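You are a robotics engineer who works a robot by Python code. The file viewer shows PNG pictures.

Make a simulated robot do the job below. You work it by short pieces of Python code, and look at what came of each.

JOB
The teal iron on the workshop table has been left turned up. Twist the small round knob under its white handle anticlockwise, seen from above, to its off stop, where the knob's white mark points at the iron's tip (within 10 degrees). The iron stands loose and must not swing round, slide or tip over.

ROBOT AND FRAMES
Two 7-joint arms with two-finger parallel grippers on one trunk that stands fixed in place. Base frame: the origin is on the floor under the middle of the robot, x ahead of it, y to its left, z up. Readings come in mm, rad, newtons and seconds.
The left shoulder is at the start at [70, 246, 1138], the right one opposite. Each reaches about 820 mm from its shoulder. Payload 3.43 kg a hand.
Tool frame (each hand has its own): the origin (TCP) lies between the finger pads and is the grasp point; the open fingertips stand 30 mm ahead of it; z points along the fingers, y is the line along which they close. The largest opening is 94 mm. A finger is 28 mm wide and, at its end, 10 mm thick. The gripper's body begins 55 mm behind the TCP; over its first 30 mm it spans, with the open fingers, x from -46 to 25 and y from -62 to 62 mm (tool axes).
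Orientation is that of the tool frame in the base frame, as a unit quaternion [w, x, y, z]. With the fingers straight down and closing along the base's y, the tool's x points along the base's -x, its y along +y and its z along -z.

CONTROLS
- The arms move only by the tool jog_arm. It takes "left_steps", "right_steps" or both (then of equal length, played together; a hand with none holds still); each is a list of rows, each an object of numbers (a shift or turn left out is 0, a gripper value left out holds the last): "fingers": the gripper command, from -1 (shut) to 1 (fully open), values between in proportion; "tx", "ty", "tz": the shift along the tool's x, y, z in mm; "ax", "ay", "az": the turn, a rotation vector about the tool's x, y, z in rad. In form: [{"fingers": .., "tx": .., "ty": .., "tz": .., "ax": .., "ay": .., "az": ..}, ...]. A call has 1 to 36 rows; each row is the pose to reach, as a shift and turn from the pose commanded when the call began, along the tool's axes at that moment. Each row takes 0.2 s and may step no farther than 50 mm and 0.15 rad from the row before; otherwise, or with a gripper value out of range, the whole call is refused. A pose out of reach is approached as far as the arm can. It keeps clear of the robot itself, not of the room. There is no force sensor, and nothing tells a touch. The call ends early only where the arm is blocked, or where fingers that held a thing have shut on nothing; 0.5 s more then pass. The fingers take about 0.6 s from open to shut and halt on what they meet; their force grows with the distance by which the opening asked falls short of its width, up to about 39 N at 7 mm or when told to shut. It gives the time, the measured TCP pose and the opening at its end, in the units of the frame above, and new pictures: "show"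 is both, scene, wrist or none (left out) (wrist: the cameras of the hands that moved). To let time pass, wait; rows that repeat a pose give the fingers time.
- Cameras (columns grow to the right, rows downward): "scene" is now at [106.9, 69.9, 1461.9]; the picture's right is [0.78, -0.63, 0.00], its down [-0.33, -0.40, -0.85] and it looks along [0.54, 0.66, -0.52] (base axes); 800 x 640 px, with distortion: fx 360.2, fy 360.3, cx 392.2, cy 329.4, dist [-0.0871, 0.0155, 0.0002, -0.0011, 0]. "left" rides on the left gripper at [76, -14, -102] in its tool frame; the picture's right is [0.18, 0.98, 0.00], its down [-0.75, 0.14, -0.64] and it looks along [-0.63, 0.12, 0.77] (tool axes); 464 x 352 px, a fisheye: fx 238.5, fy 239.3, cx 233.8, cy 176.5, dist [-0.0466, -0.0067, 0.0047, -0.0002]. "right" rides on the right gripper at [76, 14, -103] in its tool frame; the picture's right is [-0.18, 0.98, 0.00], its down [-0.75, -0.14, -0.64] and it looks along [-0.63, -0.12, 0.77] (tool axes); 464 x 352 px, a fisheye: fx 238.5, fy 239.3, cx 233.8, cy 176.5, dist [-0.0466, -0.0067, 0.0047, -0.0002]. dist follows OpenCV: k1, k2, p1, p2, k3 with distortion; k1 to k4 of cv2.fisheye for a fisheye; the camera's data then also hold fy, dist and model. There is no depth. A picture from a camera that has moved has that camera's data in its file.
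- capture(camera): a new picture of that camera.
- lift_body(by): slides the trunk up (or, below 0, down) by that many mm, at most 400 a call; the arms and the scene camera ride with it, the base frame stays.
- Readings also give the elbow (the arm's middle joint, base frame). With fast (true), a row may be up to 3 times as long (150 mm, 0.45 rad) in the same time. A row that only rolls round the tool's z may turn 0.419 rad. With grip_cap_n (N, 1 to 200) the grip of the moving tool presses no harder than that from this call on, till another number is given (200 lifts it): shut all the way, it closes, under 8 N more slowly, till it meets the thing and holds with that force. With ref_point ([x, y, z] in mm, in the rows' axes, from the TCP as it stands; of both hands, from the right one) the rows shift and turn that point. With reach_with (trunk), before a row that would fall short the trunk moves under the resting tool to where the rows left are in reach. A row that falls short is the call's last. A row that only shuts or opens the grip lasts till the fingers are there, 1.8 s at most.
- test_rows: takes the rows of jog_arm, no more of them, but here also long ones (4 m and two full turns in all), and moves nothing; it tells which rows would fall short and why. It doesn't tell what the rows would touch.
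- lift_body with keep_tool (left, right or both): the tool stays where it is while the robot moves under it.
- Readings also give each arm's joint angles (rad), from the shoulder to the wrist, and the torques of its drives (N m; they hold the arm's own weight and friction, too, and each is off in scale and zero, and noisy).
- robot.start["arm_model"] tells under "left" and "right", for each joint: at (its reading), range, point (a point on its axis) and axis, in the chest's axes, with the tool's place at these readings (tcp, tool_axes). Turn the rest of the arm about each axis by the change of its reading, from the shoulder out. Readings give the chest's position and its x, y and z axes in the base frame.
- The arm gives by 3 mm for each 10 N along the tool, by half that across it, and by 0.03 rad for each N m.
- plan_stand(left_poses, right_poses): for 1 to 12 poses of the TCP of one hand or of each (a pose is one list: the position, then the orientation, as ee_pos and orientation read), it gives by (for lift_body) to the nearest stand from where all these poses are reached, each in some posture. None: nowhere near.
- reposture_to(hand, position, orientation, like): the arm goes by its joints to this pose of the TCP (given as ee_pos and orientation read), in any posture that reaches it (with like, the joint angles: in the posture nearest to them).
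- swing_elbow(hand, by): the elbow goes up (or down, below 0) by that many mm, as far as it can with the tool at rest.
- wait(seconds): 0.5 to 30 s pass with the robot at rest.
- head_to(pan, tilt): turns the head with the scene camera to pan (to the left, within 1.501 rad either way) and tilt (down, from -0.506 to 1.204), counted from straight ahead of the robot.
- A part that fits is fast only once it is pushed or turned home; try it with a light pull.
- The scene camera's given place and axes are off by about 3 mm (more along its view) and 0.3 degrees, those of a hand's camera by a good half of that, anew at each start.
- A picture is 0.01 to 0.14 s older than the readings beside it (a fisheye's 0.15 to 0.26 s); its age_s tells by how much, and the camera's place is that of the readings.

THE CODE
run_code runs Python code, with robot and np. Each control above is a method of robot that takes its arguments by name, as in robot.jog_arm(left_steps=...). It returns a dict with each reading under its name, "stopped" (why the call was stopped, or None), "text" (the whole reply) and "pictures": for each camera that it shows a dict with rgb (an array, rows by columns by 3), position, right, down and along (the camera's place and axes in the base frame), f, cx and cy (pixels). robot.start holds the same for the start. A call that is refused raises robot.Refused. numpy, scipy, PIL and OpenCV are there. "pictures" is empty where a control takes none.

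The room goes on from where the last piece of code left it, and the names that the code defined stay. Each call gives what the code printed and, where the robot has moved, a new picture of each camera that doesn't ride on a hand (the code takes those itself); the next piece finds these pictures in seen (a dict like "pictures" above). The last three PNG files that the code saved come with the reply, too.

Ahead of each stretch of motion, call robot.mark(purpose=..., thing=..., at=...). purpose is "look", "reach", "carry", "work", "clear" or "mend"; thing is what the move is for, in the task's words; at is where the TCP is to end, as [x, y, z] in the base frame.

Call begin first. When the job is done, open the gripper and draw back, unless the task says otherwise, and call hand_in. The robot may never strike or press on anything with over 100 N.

Request:
begin()

```text
The code runs in /workdir/runs/start0.
time_s: 0.0
left_ee_pos: [348.6, 443.3, 1070.6]
left_orientation: [0.0, 0.0, 1.0, 0.0]
left_gripper_width: 94.1
left_joint angles: [2.937, -0.15, -0.728, 2.103, 0.616, -1.176, -0.546]
left_joint torques: [8.46, -3.01, -2.42, -6.1, -0.02, 0.04, -0.02]
left_elbow: [147.7, 223.2, 1418.1]
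right_ee_pos: [418.3, 73.6, 1181.5]
right_orientation: [0.001, 0.0, 1.0, 0.0]
right_gripper_width: 94.0
right_joint angles: [2.477, 0.012, 1.194, 1.339, 1.932, 1.864, -2.609]
right_joint torques: [11.71, 6.21, 5.25, -6.49, 0.01, -0.04, -0.01]
right_elbow: [257.2, -222.1, 1359.9]
trunk travel left (down, up): [-718.0, 122.0]
chest position: [-0.4, -0.3, 1138.6]
chest axes: [[1.0, 0.0004, -0.0001], [-0.0004, 1.0, -0.0001], [0.0001, 0.0001, 1.0]]
head pan, tilt: [0.887, 0.546]
at 0 s; pictures: scene
```

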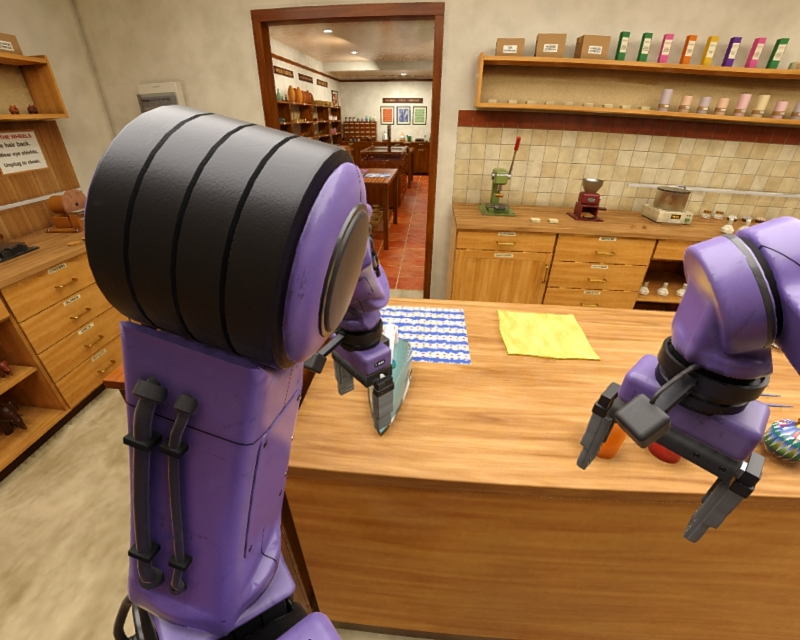

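```python
from PIL import Image
import cv2
print(robot.start.keys())
print(robot.start['arm_model'])
P={}
for c in ['scene','left','right']:
    r=robot.capture(camera=c)
    p=r['pictures'][c]; P[c]=p
    print(c,{k:v for k,v in p.items() if k!='rgb'})
    im=Image.fromarray(p['rgb'])
    if c=='scene': im=im.crop((280,250,520,470)).resize((960,880),Image.LANCZOS)
    else: im=im.resize((928,704),Image.LANCZOS)
    im.save(c+'0.png')
```

```text
dict_keys(['stopped', 'text', 'time_s', 'left_ee_pos', 'left_orientation', 'left_gripper_width', 'left_joint angles', 'left_joint torques', 'left_elbow', 'right_ee_pos', 'right_orientation', 'right_gripper_width', 'right_joint angles', 'right_joint torques', 'right_elbow', 'trunk travel left (down, up)', 'chest position', 'chest axes', 'head pan, tilt', 'pictures', 'arm_model'])
{'left': {'at': [2.93704, -0.14975, -0.72815, 2.10242, 0.61662, -1.17653, -0.54559], 'range': [[-1.15192, 2.96706], [-0.40143, 2.56563], [-2.56563, 2.56563], [0.03491, 2.51327], [-2.86234, 2.86234], [-2.86234, 2.86234], [-3.00197, 3.00197]], 'point': [[69.9, 176.9, 0.1], [69.9, 246.1, 0.1], [87.3, 233.1, 84.2], [150.3, 222.4, 278.8], [225.1, 297.3, 245.2], [349.2, 443.5, 123.0], [349.2, 443.5, 68.0]], 'axis': [[0.0, -1.0, -0.0001], [-0.9792, 0.0, 0.203], [-0.2007, 0.1494, -0.9682], [-0.629, 0.738, 0.2443], [-0.5456, -0.6429, 0.5375], [0.4487, -0.7404, 0.5004], [-0.001, -0.0003, 1.0]], 'slides': [False, False, False, False, False, False, False], 'tcp': [349.4, 443.5, -67.0], 'tool_axes': [[-1.0, 0.0002, -0.001], [0.0002, 1.0, 0.0003], [0.001, 0.0003, -1.0]]}, 'right': {'at': [2.47662, 0.01309, 1.19381, 1.33902, 1.93225, 1.86488, -2.60962], 'range': [[-1.15192, 2.96706], [-0.40143, 2.56563], [-2.56563, 2.56563], [0.03491, 2.51327], [-2.86234, 2.86234], [-2.86234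, 2.86234], [-3.00197, 3.00197]], 'point': [[69.9, -177.2, 0.1], [69.9, -246.4, 0.0], [123.5, -247.6, 68.4], [257.3, -222.7, 221.4], [319.2, -132.9, 242.3], [417.2, 72.2, 235.4], [417.3, 72.3, 180.4]], 'axis': [[0.0, -1.0, -0.0001], [0.787, 0.0001, -0.6169], [0.6169, -0.0132, 0.7869], [-0.7288, 0.368, 0.5775], [0.431, 0.9019, -0.0308], [-0.4386, 0.7472, -0.4994], [0.0012, 0.0018, -1.0]], 'slides': [False, False, False, False, False, False, False], 'tcp': [417.4, 72.6, 45.3], 'tool_axes': [[-1.0, -0.0001, -0.0012], [-0.0001, 1.0, 0.0018], [0.0012, 0.0018, -1.0]]}}
scene {'position': array([ 106.9,   69.9, 1461.9]), 'right': array([ 0.7753, -0.6316,  0.    ]), 'down': array([-0.3285, -0.4032, -0.8541]), 'along': array([ 0.5395,  0.6622, -0.5201]), 'f': 360.2, 'cx': 392.2, 'cy': 329.4, 'fy': 360.3, 'dist': array([-0.0871,  0.0155,  0.0002, -0.0011,  0.    ]), 'model': 'radial', 'age_s': 0.027}
left {'position': array([ 273.8,  429.6, 1173.7]), 'right': array([-1.831e-01,  9.831e-01,  6.000e-04]), 'down': array([0.7528, 0.1398, 0.6433]), 'along': array([ 0.6323,  0.1182, -0.7656]), 'f': 238.5, 'cx': 233.8, 'cy': 176.5, 'fy': 239.3, 'dist': array([-0.0466, -0.0067,  0.0047, -0.0002]), 'model': 'fisheye', 'age_s': 0.155}
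right {'position': array([ 341.7,   86.8, 1285.3]), 'right': array([0.1838, 0.983 , 0.0028]), 'down': array([ 0.7529, -0.1426,  0.6425]), 'along': array([ 0.6319, -0.1159, -0.7663]), 'f': 238.5, 'cx': 233.8, 'cy': 176.5, 'fy': 239.3, 'dist': array([-0.0466, -0.0067,  0.0047, -0.0002]), 'model': 'fisheye', 'age_s': 0.197}
at 0 s; pictures: scene0.png, left0.png, right0.png
```

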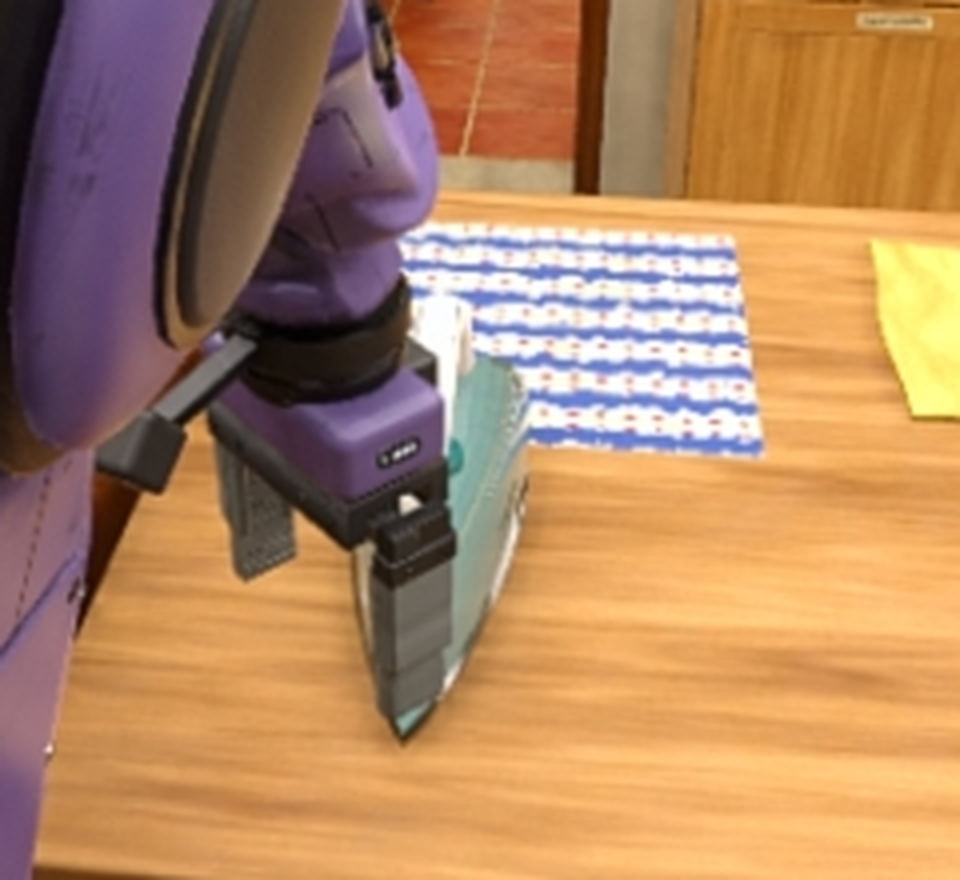

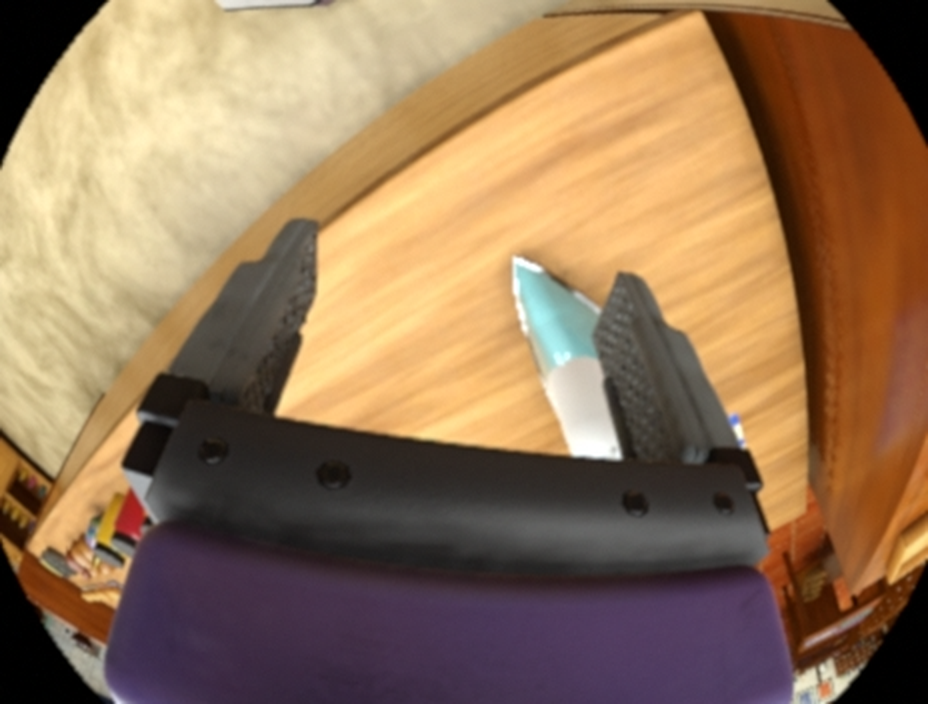

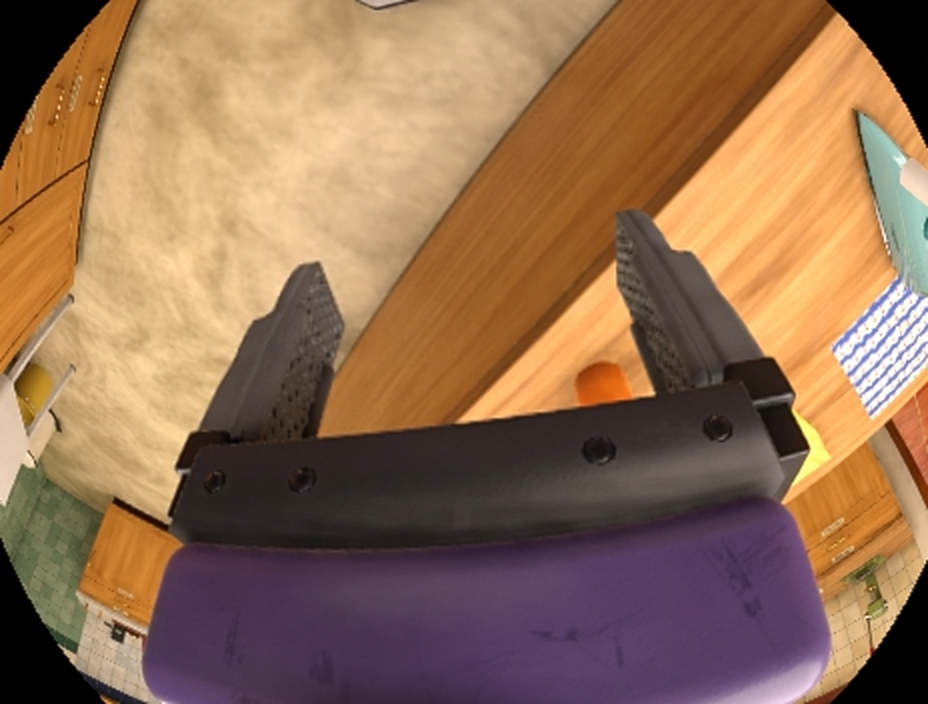

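```python
from scipy.spatial.transform import Rotation as Rot
np.set_printoptions(precision=3,suppress=True,linewidth=160)
def Kof(p): return np.array([[p['f'],0,p['cx']],[0,p.get('fy',p['f']),p['cy']],[0,0,1.]])
def Rof(p): return np.stack([p['right'],p['down'],p['along']],1)
def ray(p,u,v):
    pt=np.array([[[u,v]]],float)
    if p['model']=='fisheye': n=cv2.fisheye.undistortPoints(pt,Kof(p),np.array(p['dist'],float))[0,0]
    else: n=cv2.undistortPointsIter(pt,Kof(p),np.array(p['dist'],float),None,None,(3,100,1e-9))[0,0]
    d=Rof(p)@np.array([n[0],n[1],1]); return d/np.linalg.norm(d)
def proj(p,X):
    X=np.atleast_2d(np.array(X,float)); c=(X-p['position'])@Rof(p)
    if p['model']=='fisheye':
        r=np.hypot(c[:,0],c[:,1]); th=np.arctan2(r,c[:,2]); k=p['dist']
        td=th*(1+k[0]*th**2+k[1]*th**4+k[2]*th**6+k[3]*th**8)
        return np.stack([p['f']*td*c[:,0]/r+p['cx'],p['fy']*td*c[:,1]/r+p['cy']],1)
    return cv2.projectPoints(c,np.zeros(3),np.zeros(3),Kof(p),np.array(p['dist'],float))[0][:,0]
def tri(obs):
    A=np.zeros((3,3));b=np.zeros(3)
    for p,u,v in obs:
        d=ray(p,u,v);M=np.eye(3)-np.outer(d,d);A+=M;b+=M@p['position']
    X=np.linalg.solve(A,b)
    return X,[np.round(proj(p,X)[0]-[u,v],1) for p,u,v in obs]
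def onz(p,u,v,z):
    d=ray(p,u,v);return p['position']+d*(z-p['position'][2])/d[2]
def crop(p,box,s,name):
    im=Image.fromarray(p['rgb']).crop(box); im=im.resize((im.width*s,im.height*s),Image.BICUBIC); im.save(name); return im
print(tri([(P['scene'],380.2,435.2),(P['left'],257,128),(P['right'],428.5,54.5)]))
print(tri([(P['scene'],470.5,363.5),(P['right'],416,173.5)]))
print(tri([(P['scene'],463.5,309),(P['right'],435.5,208.5)]))
crop(P['right'],(384,30,464,230),5,'a.png')
crop(P['scene'],(350,300,450,450),7,'b.png')
```

```text
(array([414.623, 486.89 , 894.022]), [array([-0.1, -1.1]), array([-0.3, -1.4]), array([-0.4,  0.1])])
(array([749.381, 530.293, 892.35 ]), [array([ 0.1, -0.2]), array([-0. , -0.1])])
(array([973.397, 751.86 , 885.415]), [array([-0.4,  0.6]), array([0.1, 0.6])])
at 0 s; pictures: a.png, b.png
```

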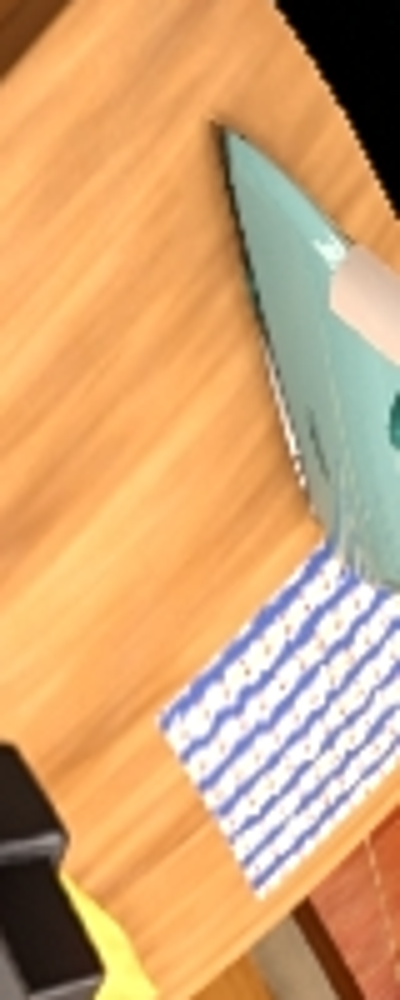

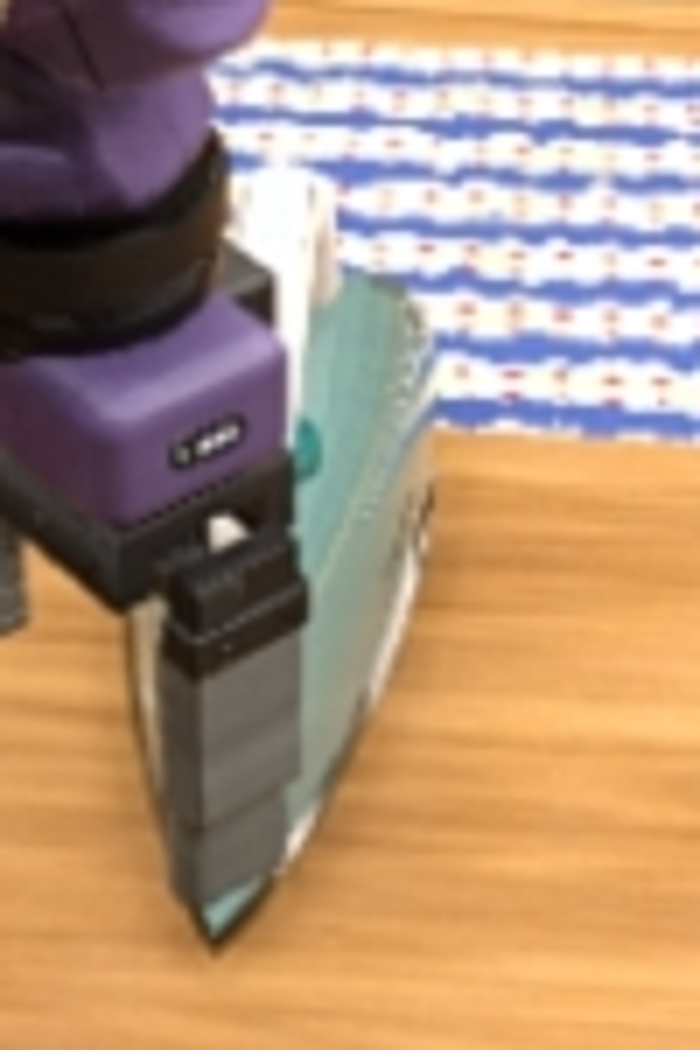

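```python
print('knob',tri([(P['scene'],394.5,364.5),(P['right'],463,114.5)]))
print('handle front',tri([(P['left'],275,186),(P['right'],450.5,91)]))
for uv in [(290,466),(500,482),(790,498),(312,383),(390,299),(660,313)]:
    print(uv,onz(P['scene'],*uv,890))
for uv in [(351,6),(403,200),(402,256),(160,115)]:
    print(uv,onz(P['left'],*uv,890))
for uv in [(412,370),(408,387),(400,407),(390,425),(370,410),(368,390)]:
    print(uv,onz(P['scene'],*uv,895))
for z in (980,1000,1020): print(onz(P['scene'],391,325,z))
```

```text
knob (array([523.982, 574.277, 968.061]), [array([-0.2,  0.8]), array([0.4, 0.7])])
handle front (array([473.762, 523.472, 944.444]), [array([0.6, 2.7]), array([-0.8, -1.5])])
(290, 466) [233.828 533.393 890.   ]
(500, 482) [514.608 258.321 890.   ]
(790, 498) [ 892.398 -127.568  890.   ]
(312, 383) [386.558 726.003 890.   ]
(390, 299) [824.989 963.641 890.   ]
(660, 313) [1494.284  293.242  890.   ]
(351, 6) [217.96  563.731 890.   ]
(403, 200) [506.302 850.671 890.   ]
(402, 256) [ 743.088 1083.169  890.   ]
(160, 115) [420.234 355.915 890.   ]
(412, 370) [608.183 605.021 895.   ]
(408, 387) [556.448 561.578 895.   ]
(400, 407) [497.302 521.34  895.   ]
(390, 425) [445.725 493.065 895.   ]
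(370, 410) [439.501 556.111 895.   ]
(368, 390) [475.575 613.414 895.   ]
[618.356 702.665 980.   ]
[ 597.13   676.404 1000.   ]
[ 575.903  650.142 1020.   ]
at 0 s; pictures: none, as the robot has not moved
```

```python
from scipy.optimize import least_squares
from scipy.spatial.transform import Slerp
AM=robot.start['arm_model']['left']
chest=np.array(robot.start['chest position'])
def fk(q,ch=None,AM=AM):
    ch=chest if ch is None else ch
    R=np.eye(3);t=np.zeros(3);pts=[]
    for i in range(7):
        p=np.array(AM['point'][i]);a=np.array(AM['axis'][i]);a=a/np.linalg.norm(a)
        pts.append(R@p+t+ch)
        Ri=Rot.from_rotvec(a*(q[i]-AM['at'][i])).as_matrix()
        t=R@(p-Ri@p)+t;R=R@Ri
    return R@np.array(AM['tcp'])+t+ch, R@np.array(AM['tool_axes']).T, np.array(pts)
def Rtool(yaw,pitch):
    y,p=np.radians([yaw,pitch])
    h=np.array([np.cos(y),np.sin(y),0]);up=np.array([0,0,1.])
    z=h*np.cos(p)-up*np.sin(p); x=h*np.sin(p)+up*np.cos(p)
    return np.stack([x,np.cross(z,x),z],1)
def quat(R):
    q=Rot.from_matrix(R).as_quat();return [q[3],q[0],q[1],q[2]]
def Rq(q): return Rot.from_quat([q[1],q[2],q[3],q[0]]).as_matrix()
lo,hi=np.array(AM['range']).T
def ik(X,R,q0,w=1.0):
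    def f(q):
        x,r,_=fk(q);return np.r_[x-X,300*Rot.from_matrix(r@R.T).as_rotvec(),w*(q-q0)]
    s=least_squares(f,np.clip(q0,lo+.02,hi-.02),bounds=(lo+.01,hi-.01));return s.x,np.linalg.norm(s.fun[:6])
def rows_for(X0,R0,poses,fing=None):
    rows=[]
    for i,(X,R) in enumerate(poses):
        t=R0.T@(X-X0);a=Rot.from_matrix(R0.T@R).as_rotvec()
        r=dict(tx=t[0],ty=t[1],tz=t[2],ax=a[0],ay=a[1],az=a[2]);r={k:float(v) for k,v in r.items()}
        if fing is not None: r['fingers']=float(fing[i] if np.ndim(fing) else fing)
        rows.append(r)
    return rows
X0=np.array(robot.start['left_ee_pos']);R0=Rq(robot.start['left_orientation']);q0=np.array(robot.start['left_joint angles'])
Kn=np.array([515,585,965.])
for yaw in (-46,134):
    R1=Rtool(yaw,20);X1=Kn-R1[:,2]*110
    print(yaw,X1,Rot.from_matrix(R0.T@R1).magnitude())
    sl=Slerp([0,1],Rot.from_matrix([R0,R1]));q=q0.copy()
    poses=[(X0+(X1-X0)*s,sl(s).as_matrix()) for s in np.linspace(0,1,21)[1:]]
    for i,(X,R) in enumerate(poses):
        q,e=ik(X,R,q)
        if i%4==3: print(q,round(e,1),fk(q)[2][3],fk(q)[2][5])
    print(robot.test_rows(left_steps=rows_for(X0,R0,poses))['text'])
    for d in (-40,0,40):
        qq,e=ik(Kn,Rtool(yaw+d,20),q);print(' ',d,qq,round(e,1),fk(qq)[2][3],fk(qq)[2][5])
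```

```text
-46 [ 443.196  659.355 1002.622] 2.4899897013021906
[ 2.757  0.14  -0.813  1.784  0.795 -1.519 -0.139] 0.0 [ 194.768  307.577 1394.025] [ 378.731  541.461 1238.539]
[ 2.643  0.453 -0.809  1.461  1.01  -1.844  0.351] 0.0 [ 207.465  391.724 1349.344] [ 385.685  634.909 1201.633]
[ 2.562  0.763 -0.715  1.155  1.222 -2.077  0.899] 0.0 [ 195.386  460.    1290.258] [ 372.356  711.504 1155.546]
[ 2.452  1.015 -0.551  0.903  1.386 -2.143  1.389] 0.0 [ 177.831  499.88  1230.389] [ 346.575  763.141 1108.164]
[ 2.309  1.15  -0.412  0.768  1.506 -2.012  1.716] 0.0 [ 167.259  514.907 1190.887] [ 319.199  787.773 1067.689]
every row is in reach
  -40 [ 1.426  0.976  1.046  0.224  1.319 -2.852  2.334] 50.4 [ 248.937  471.196 1097.489] [ 462.211  724.785 1043.393]
  0 [ 2.189  0.97  -0.35   0.989  1.55  -1.739  1.47 ] 0.0 [ 212.211  490.33  1206.06 ] [ 391.006  713.43  1030.053]
  40 [ 2.417  0.593 -0.728  1.688  2.276 -1.273  0.964] 0.0 [ 237.883  423.968 1295.55 ] [ 337.456  603.689 1030.025]
134 [ 586.804  510.645 1002.622] 1.4332300071069044
[ 2.673 -0.136 -0.668  1.839  0.557 -1.332 -0.454] 0.0 [ 220.878  224.698 1386.366] [ 438.132  435.455 1241.099]
[ 2.417 -0.114 -0.64   1.536  0.507 -1.542 -0.371] 0.0 [ 279.332  230.311 1339.77 ] [ 521.677  423.222 1210.254]
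[ 2.153 -0.068 -0.633  1.178  0.479 -1.807 -0.301] 0.0 [ 324.919  243.652 1278.177] [ 596.294  408.756 1169.474]
[ 1.838  0.039 -0.632  0.67   0.519 -2.19  -0.218] 0.0 [ 354.205  274.582 1191.718] [ 659.779  394.335 1120.978]
[ 1.555  0.155 -0.498  0.191  0.403 -2.507 -0.205] 28.5 [ 352.897  304.498 1108.101] [ 679.844  372.175 1072.813]
left hand would fall short: row 18, 19, 20 (row 18: the arm is stretched; short by 9.0 mm and 0.052 rad; no clear posture reaches the last pose from here; it does with the tool turned by [0.122, -0.122, -0.489] rad about the base axes; with reach_with the robot looks for a place from which the rows are in reach)
  -40 [ 1.362  0.298 -0.787  0.045  0.113 -1.726 -0.91 ] 108.5 [ 329.785  351.016 1062.044] [ 648.52   439.706 1004.933]
  0 [ 1.642  0.197 -0.577  0.545  0.16  -2.057 -0.422] 0.0 [ 351.285  318.391 1133.86 ] [ 639.078  456.612 1029.987]
  40 [ 1.575  0.3   -0.83   0.408  1.286 -2.852  0.385] 79.5 [ 339.65   352.392 1119.91 ] [ 621.419  521.035 1050.012]
at 0 s; pictures: scene
```

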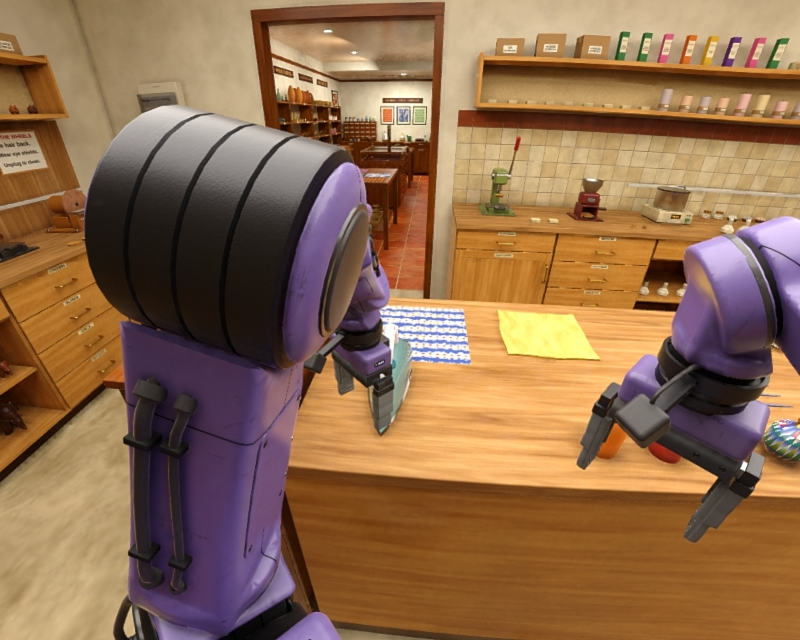

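```python
foot=onz(P['scene'],316,611,0);print(foot)
for z in (700,750,800,850,900): print(z,onz(P['scene'],105,380,z),onz(P['scene'],305,385,z),onz(P['left'],385,9,z),onz(P['left'],416,150,z))
# rectified view from the left camera
def rect(p,look,up,f,W,H):
    z=np.array(look,float);z/=np.linalg.norm(z);x=np.cross(z,up);x/=np.linalg.norm(x);y=np.cross(z,x)
    u,v=np.meshgrid(np.arange(W)-W/2,np.arange(H)-H/2)
    X=p['position']+(u[...,None]*x+v[...,None]*y+f*z).reshape(-1,3)
    m=proj(p,X).reshape(H,W,2).astype(np.float32)
    return cv2.remap(p['rgb'],m[...,0],m[...,1],cv2.INTER_CUBIC)
Image.fromarray(rect(P['left'],[0.4,0.7,-0.7],[0,0,1],450,900,800)).save('a.png')
```

```text
[220.294 629.924   0.   ]
700 [ -83.475 1405.842  700.   ] [456.616 949.305 700.   ] [143.929 736.905 700.   ] [ 459.269 1032.001  700.   ]
750 [ -70.981 1318.17   750.   ] [433.665 891.594 750.   ] [157.637 704.468 750.   ] [439.692 968.416 750.   ]
800 [ -58.488 1230.499  800.   ] [410.715 833.882 800.   ] [171.345 672.032 800.   ] [420.116 904.832 800.   ]
850 [ -45.995 1142.827  850.   ] [387.765 776.171 850.   ] [185.054 639.595 850.   ] [400.539 841.247 850.   ]
900 [ -33.501 1055.155  900.   ] [364.815 718.46  900.   ] [198.762 607.158 900.   ] [380.962 777.662 900.   ]
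at 0 s; pictures: a.png
```

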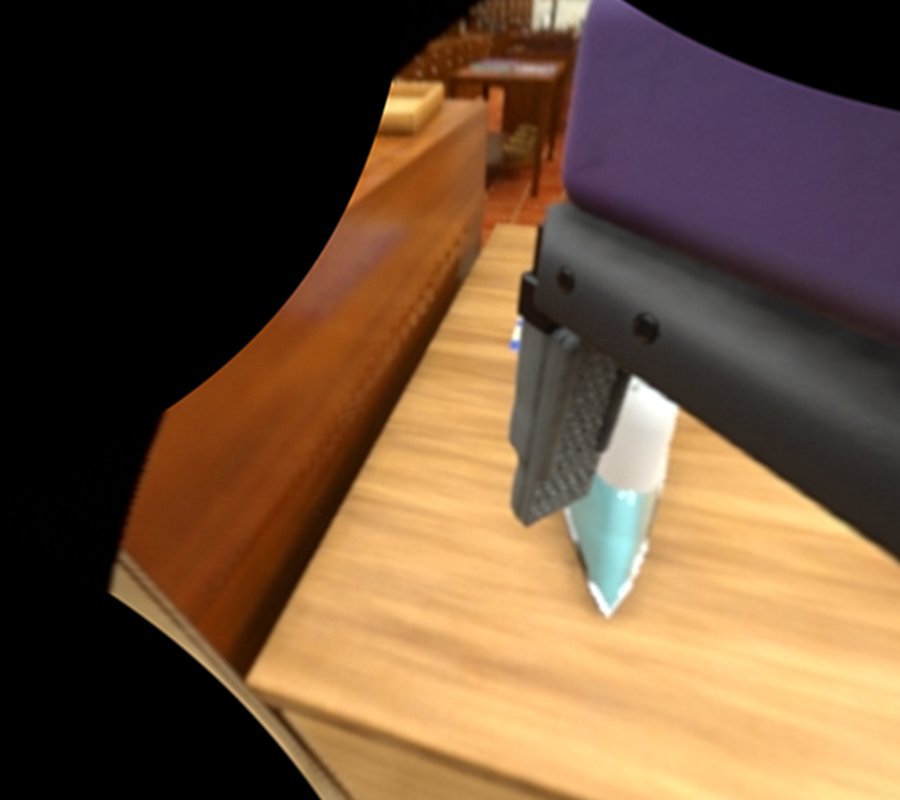

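```python
def rray(look,up,f,W,H,u,v):
    z=np.array(look,float);z/=np.linalg.norm(z);x=np.cross(z,up);x/=np.linalg.norm(x);y=np.cross(z,x)
    d=(u-W/2)*x+(v-H/2)*y+f*z;return d/np.linalg.norm(d)
nT=np.array([-.703,.711,0]);aT=np.array([.711,.703,0])
o=P['left']['position']
print('cam',o@nT,o@aT,'foot',foot@nT,foot@aT)
for off in (250,270,290,310):
    print(off,[np.round((lambda X:(X@aT,X[2]))(o+d*(off-o@nT)/(d@nT))) for d in [rray([0.4,0.7,-0.7],[0,0,1],450,900,800,*uv) for uv in [(487,100),(352,205),(165,412),(120,552),(240,675)]]])
crop(P['scene'],(270,330,370,630),3,'a.png');crop(P['scene'],(80,340,160,420),8,'b.png');crop(P['left'],(330,0,464,352),3,'c.png')
```

```text
cam 112.96419999999999 496.68059999999997 foot 293.0092789611973 599.4649732545384
250 [array([1162., 1087.]), array([ 761., 1082.]), array([ 588., 1059.]), array([ 548., 1027.]), array([551., 893.])]
270 [array([1259., 1074.]), array([ 799., 1068.]), array([ 602., 1042.]), array([ 555., 1005.]), array([559., 852.])]
290 [array([1357., 1062.]), array([ 838., 1055.]), array([ 615., 1026.]), array([563., 984.]), array([567., 811.])]
310 [array([1454., 1049.]), array([ 877., 1041.]), array([ 628., 1009.]), array([570., 963.]), array([575., 770.])]
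at 0 s; pictures: a.png, b.png, c.png
```

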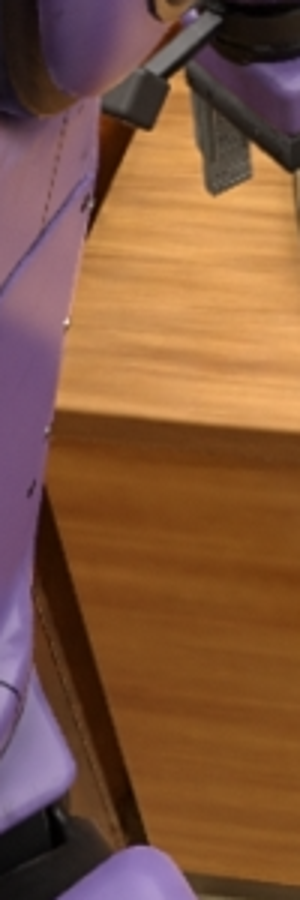

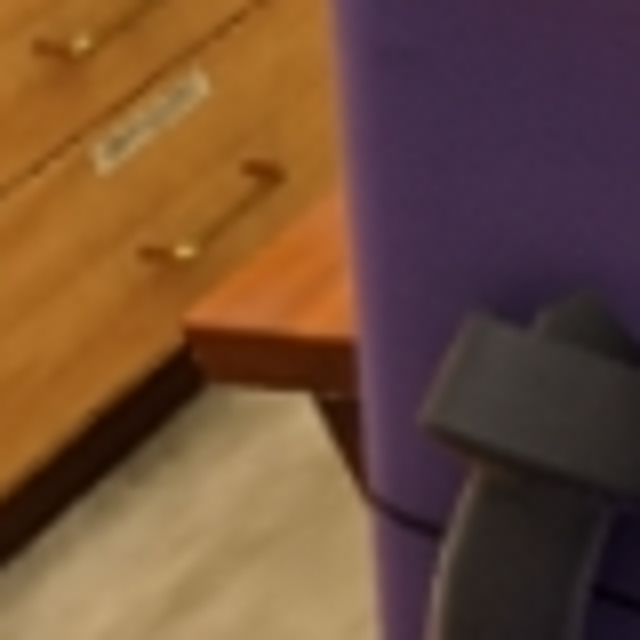

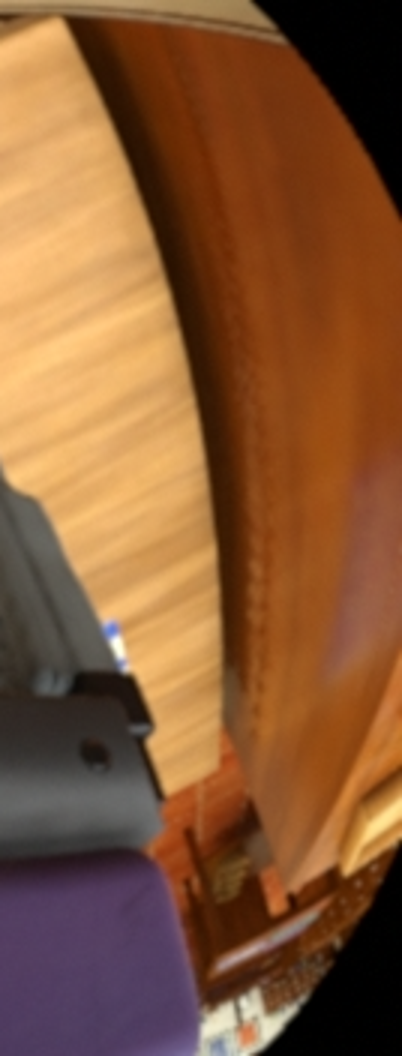

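```python
def smooth(n):
    s=np.linspace(0,1,n+1)[1:];return 0.5*s+0.5*(3*s**2-2*s**3)
R1=Rtool(112,35);X1=Kn-R1[:,2]*135
sl=Slerp([0,1],Rot.from_matrix([R0,R1]))
C=np.array([455,425,1080.])
ss=smooth(12)
poses=[((1-s)**2*X0+2*s*(1-s)*C+s*s*X1,sl(s).as_matrix()) for s in ss]
q=q0.copy()
for X,R in poses:
    q,e=ik(X,R,q);print(X,q,round(e,1),fk(q)[2][3],fk(q)[2][5])
rows=rows_for(X0,R0,poses,1-0.8*ss)
print(robot.test_rows(left_steps=rows)['text'])
for pit in (10,20,30):
    qq=q.copy()
    for yaw in (90,100,110,120,130,135,140,145):
        qq,e=ik(Kn,Rtool(yaw,pit),qq);print(pit,yaw,qq,round(e,1),fk(qq)[2][3])
```

```text
[ 359.547  441.616 1071.444] [ 2.895 -0.16  -0.7    2.06   0.6   -1.202 -0.54 ] 0.0 [ 161.995  218.382 1413.277] [ 367.608  435.895 1261.186]
[ 374.143  439.992 1072.182] [ 2.84  -0.175 -0.667  1.998  0.576 -1.239 -0.534] 0.0 [ 177.426  213.517 1407.045] [ 392.427  425.883 1260.774]
[ 391.62   438.992 1072.481] [ 2.773 -0.19  -0.635  1.921  0.546 -1.283 -0.532] 0.0 [ 195.487  208.471 1398.379] [ 421.19   413.915 1258.483]
[ 411.215  439.107 1072.047] [ 2.696 -0.204 -0.609  1.833  0.508 -1.331 -0.538] 0.0 [ 215.093  203.843 1387.178] [ 451.985  400.722 1253.608]
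[ 432.175  440.698 1070.672] [ 2.613 -0.215 -0.588  1.736  0.463 -1.379 -0.553] 0.0 [ 235.178  200.117 1373.568] [ 482.966  387.16  1245.755]
[ 453.757  443.942 1068.258] [ 2.527 -0.223 -0.576  1.635  0.41  -1.422 -0.579] 0.0 [ 254.75   197.621 1357.926] [ 512.491  374.146 1234.928]
[ 475.231  448.812 1064.836] [ 2.44  -0.226 -0.57   1.536  0.352 -1.457 -0.615] 0.0 [ 272.958  196.519 1340.875] [ 539.257  362.551 1221.552]
[ 495.885  455.064 1060.572] [ 2.357 -0.225 -0.57   1.441  0.289 -1.482 -0.66 ] 0.0 [ 289.149  196.797 1323.23 ] [ 562.385  353.061 1206.424]
[ 515.017  462.247 1055.757] [ 2.279 -0.22  -0.575  1.354  0.224 -1.495 -0.71 ] 0.0 [ 302.9    198.268 1305.921] [ 581.439  346.053 1190.616]
[ 531.937  469.73  1050.796] [ 2.211 -0.213 -0.581  1.279  0.162 -1.499 -0.761] 0.0 [ 314.007  200.588 1289.929] [ 596.366  341.531 1175.351]
[ 545.965  476.748 1046.178] [ 2.155 -0.204 -0.588  1.217  0.108 -1.495 -0.807] 0.0 [ 322.435  203.276 1276.225] [ 607.376  339.126 1161.888]
[ 556.426  482.467 1042.433] [ 2.113 -0.196 -0.595  1.172  0.065 -1.487 -0.844] 0.0 [ 328.248  205.759 1265.758] [ 614.793  338.197 1151.427]
every row is in reach
10 90 [ 1.745 -0.37  -0.933  1.534 -0.586 -0.715 -0.637] 0.0 [ 346.902  163.417 1169.644]
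10 100 [ 1.759 -0.27  -0.866  1.368 -0.396 -1.002 -0.677] 0.0 [ 353.122  190.416 1173.161]
10 110 [ 1.731 -0.167 -0.831  1.171 -0.219 -1.293 -0.664] 0.0 [ 358.129  219.379 1164.989]
10 120 [ 1.671 -0.048 -0.805  0.93  -0.04  -1.612 -0.601] 0.0 [ 360.297  253.399 1147.356]
10 130 [ 1.563  0.116 -0.756  0.579  0.173 -2.015 -0.463] 0.0 [ 354.53   299.595 1115.049]
10 135 [ 1.419  0.273 -0.651  0.193  0.34  -2.388 -0.297] 2.5 [ 336.763  341.101 1074.023]
10 140 [ 1.428  0.29  -0.575  0.191  0.375 -2.501 -0.191] 14.8 [ 336.037  344.    1075.379]
10 145 [ 1.441  0.313 -0.436  0.191  0.377 -2.638 -0.05 ] 26.8 [ 335.309  346.956 1076.99 ]
20 90 [ 1.873 -0.321 -0.863  1.562 -0.502 -0.617 -0.856] 0.0 [ 344.282  175.915 1204.334]
20 100 [ 1.87  -0.233 -0.81   1.405 -0.331 -0.905 -0.843] 0.0 [ 349.409  199.736 1203.704]
20 110 [ 1.833 -0.144 -0.784  1.221 -0.169 -1.191 -0.791] 0.0 [ 354.579  225.112 1193.458]
20 120 [ 1.771 -0.04  -0.765  1.002 -0.004 -1.495 -0.699] 0.0 [ 358.044  254.696 1175.57 ]
20 130 [ 1.678  0.093 -0.732  0.713  0.182 -1.85  -0.554] 0.0 [ 356.642  292.363 1147.479]
20 135 [ 1.597  0.188 -0.693  0.491  0.306 -2.09  -0.437] 0.0 [ 350.868  318.557 1123.399]
20 140 [ 1.478  0.306 -0.586  0.192  0.449 -2.408 -0.252] 5.8 [ 337.194  348.601 1089.028]
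20 145 [ 1.487  0.324 -0.502  0.191  0.474 -2.515 -0.133] 17.2 [ 336.27   351.555 1090.275]
30 90 [ 2.022 -0.217 -0.755  1.567 -0.445 -0.589 -1.05 ] 0.0 [ 337.314  203.413 1244.417]
30 100 [ 1.995 -0.152 -0.724  1.422 -0.292 -0.858 -0.988] 0.0 [ 342.189  221.29  1237.377]
30 110 [ 1.946 -0.083 -0.708  1.256 -0.142 -1.125 -0.9  ] 0.0 [ 347.718  241.115 1223.963]
30 120 [ 1.88  -0.    -0.697  1.06   0.009 -1.405 -0.785] 0.0 [ 352.233  264.725 1205.038]
30 130 [ 1.792  0.104 -0.674  0.818  0.173 -1.715 -0.632] 0.0 [ 353.637  294.137 1179.027]
30 135 [ 1.732  0.169 -0.652  0.661  0.271 -1.898 -0.53 ] 0.0 [ 351.952  312.307 1160.926]
30 140 [ 1.637  0.261 -0.602  0.428  0.399 -2.145 -0.386] 0.0 [ 345.924  336.622 1132.604]
30 145 [ 1.534  0.348 -0.499  0.191  0.523 -2.412 -0.199] 6.9 [ 335.74   357.753 1102.946]
at 0 s; pictures: scene
```

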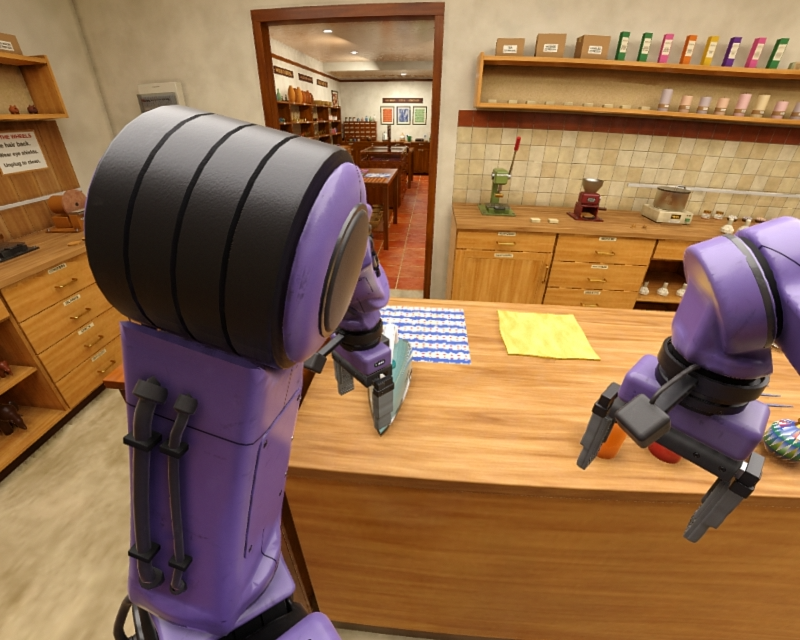

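```python
robot.mark(purpose='reach',thing='knob of the teal iron',at=[float(v) for v in X1])
r=robot.jog_arm(left_steps=rows,show='both');print(r['text'])
Xc,Rc=X1.copy(),R1.copy()
P1={c:robot.capture(camera=c)['pictures'][c] for c in ['scene','left','right']}
crop(P1['left'],(0,0,464,352),2,'a.png');crop(P1['right'],(0,0,464,352),2,'b.png')
```

```text
Traceback (most recent call last):
  File "code8", line 3, in <module>
    r=robot.jog_arm(left_steps=rows,show='both');print(r['text'])
Refused: row 6 steps farther than a row can; nothing moved
at 0 s; pictures: scene
```

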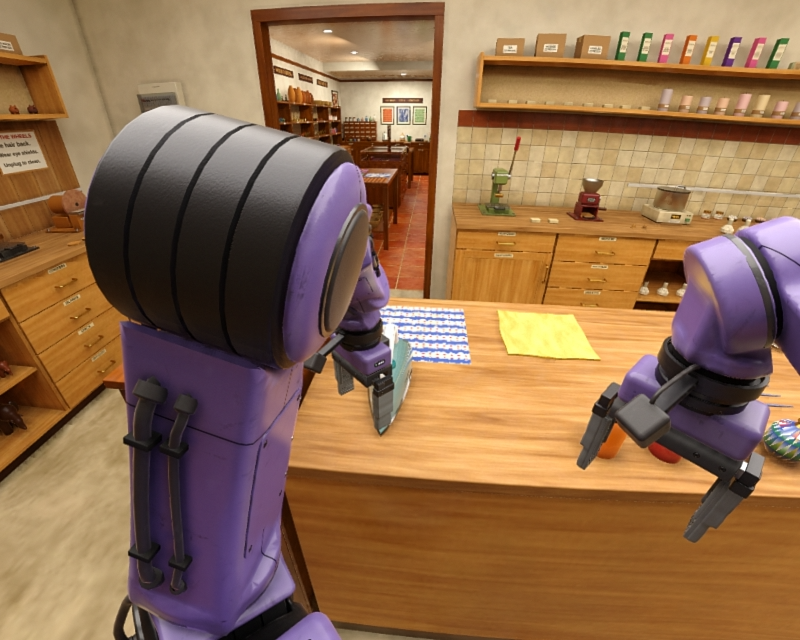

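```python
ss=smooth(14)
poses=[((1-s)**2*X0+2*s*(1-s)*C+s*s*X1,sl(s).as_matrix()) for s in ss]
rows=rows_for(X0,R0,poses,1-0.7*ss)
robot.mark(purpose='reach',thing='knob of the teal iron',at=[float(v) for v in X1])
r=robot.jog_arm(left_steps=rows);print(r['text'])
Xc,Rc=X1.copy(),R1.copy()
P1={c:robot.capture(camera=c)['pictures'][c] for c in ['scene','left','right']}
crop(P1['left'],(0,0,464,352),2,'a.png');crop(P1['right'],(0,0,464,352),2,'b.png')
```

```text
time_s: 3.5
left_ee_pos: [557.7, 483.7, 1043.1]
left_orientation: [-0.382, 0.497, 0.735, 0.257]
left_gripper_width: 61.0
left_joint angles: [2.124, -0.173, -0.564, 1.162, 0.035, -1.501, -0.829]
left_joint torques: [19.46, -0.92, -4.94, -5.35, -0.65, -0.26, 0.02]
left_elbow: [329.0, 209.8, 1266.0]
right_ee_pos: [418.3, 73.7, 1181.4]
right_orientation: [0.001, 0.0, 1.0, 0.0]
right_gripper_width: 94.0
right_joint angles: [2.477, 0.012, 1.194, 1.337, 1.932, 1.866, -2.611]
right_joint torques: [10.92, 5.3, 5.47, -6.54, 0.06, -0.03, -0.04]
right_elbow: [257.2, -222.1, 1359.9]
left joints allow a turn about the tool's z of: [3.316, -2.618]
trunk travel left (down, up): [-718.0, 122.0]
chest position: [-0.5, -0.4, 1138.6]
chest axes: [[1.0, 0.0, 0.0], [0.0, 1.0, -0.0001], [0.0, 0.0001, 1.0]]
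head pan, tilt: [0.887, 0.546]
at 3 s; pictures: scene, a.png, b.png
```

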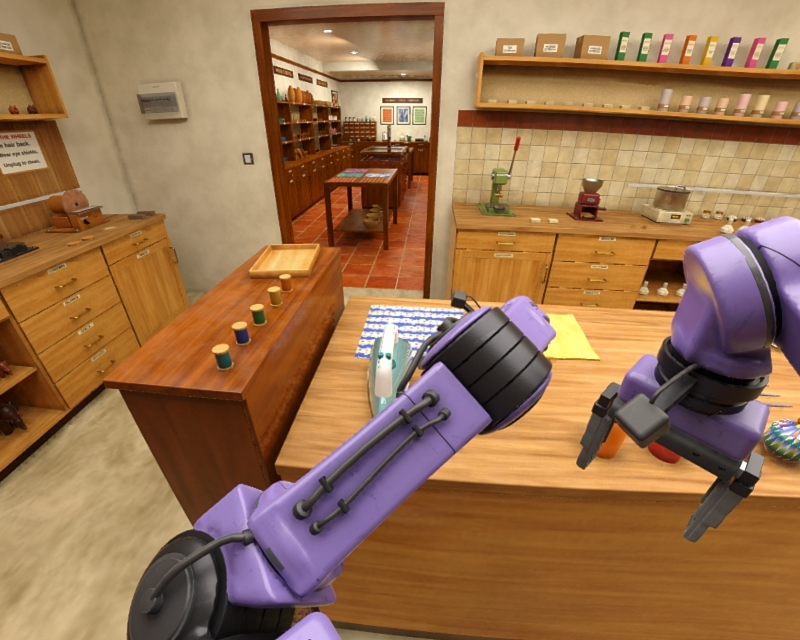

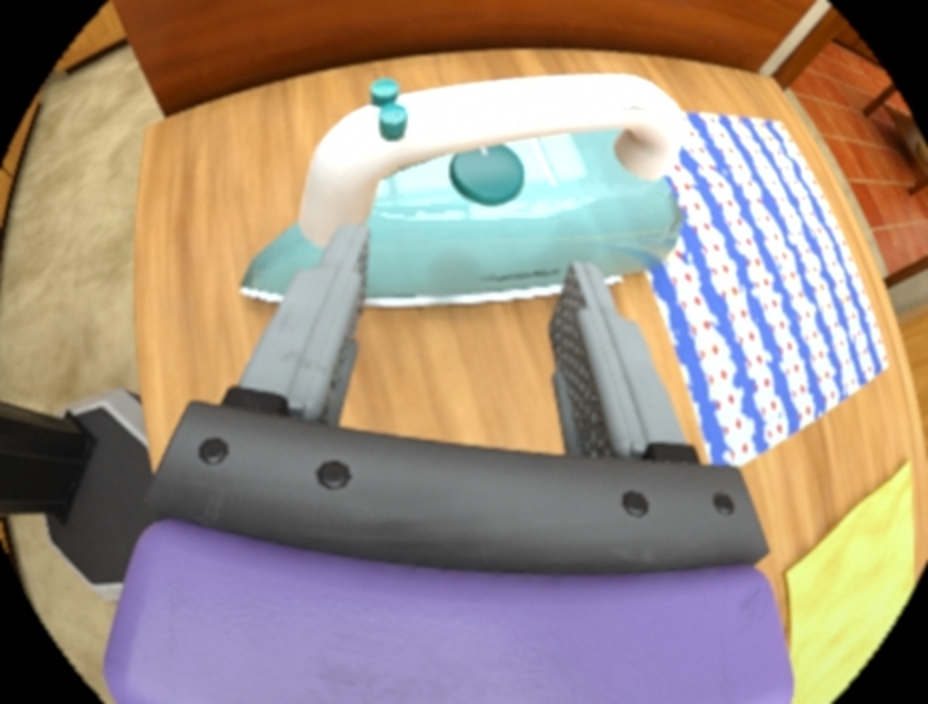

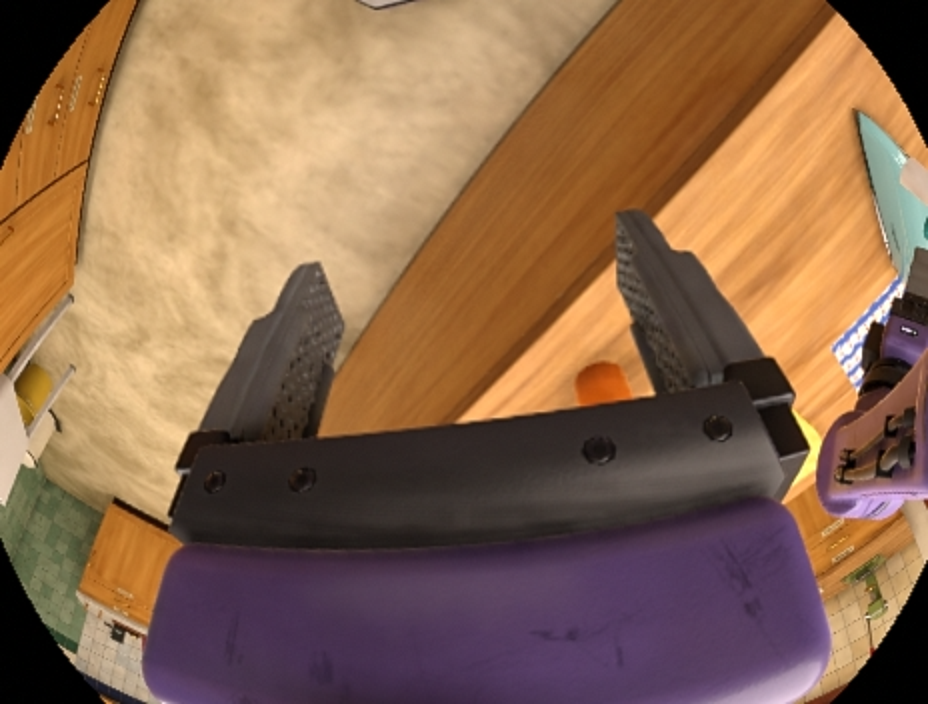

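```python
def avgcap(c,n=8):
    ps=[robot.capture(camera=c)['pictures'][c] for _ in range(n)]
    p=dict(ps[-1]);p['flt']=np.mean([x['rgb'].astype(float) for x in ps],0);p['rgb']=p['flt'].round().astype(np.uint8);return p
P1={c:avgcap(c) for c in ['scene','left','right']}
crop(P1['left'],(210,55,280,115),14,'a.png');crop(P1['scene'],(355,315,425,420),9,'b.png');crop(P1['left'],(110,25,360,165),4,'c.png')
```

```text
at 3 s; pictures: a.png, b.png, c.png
```

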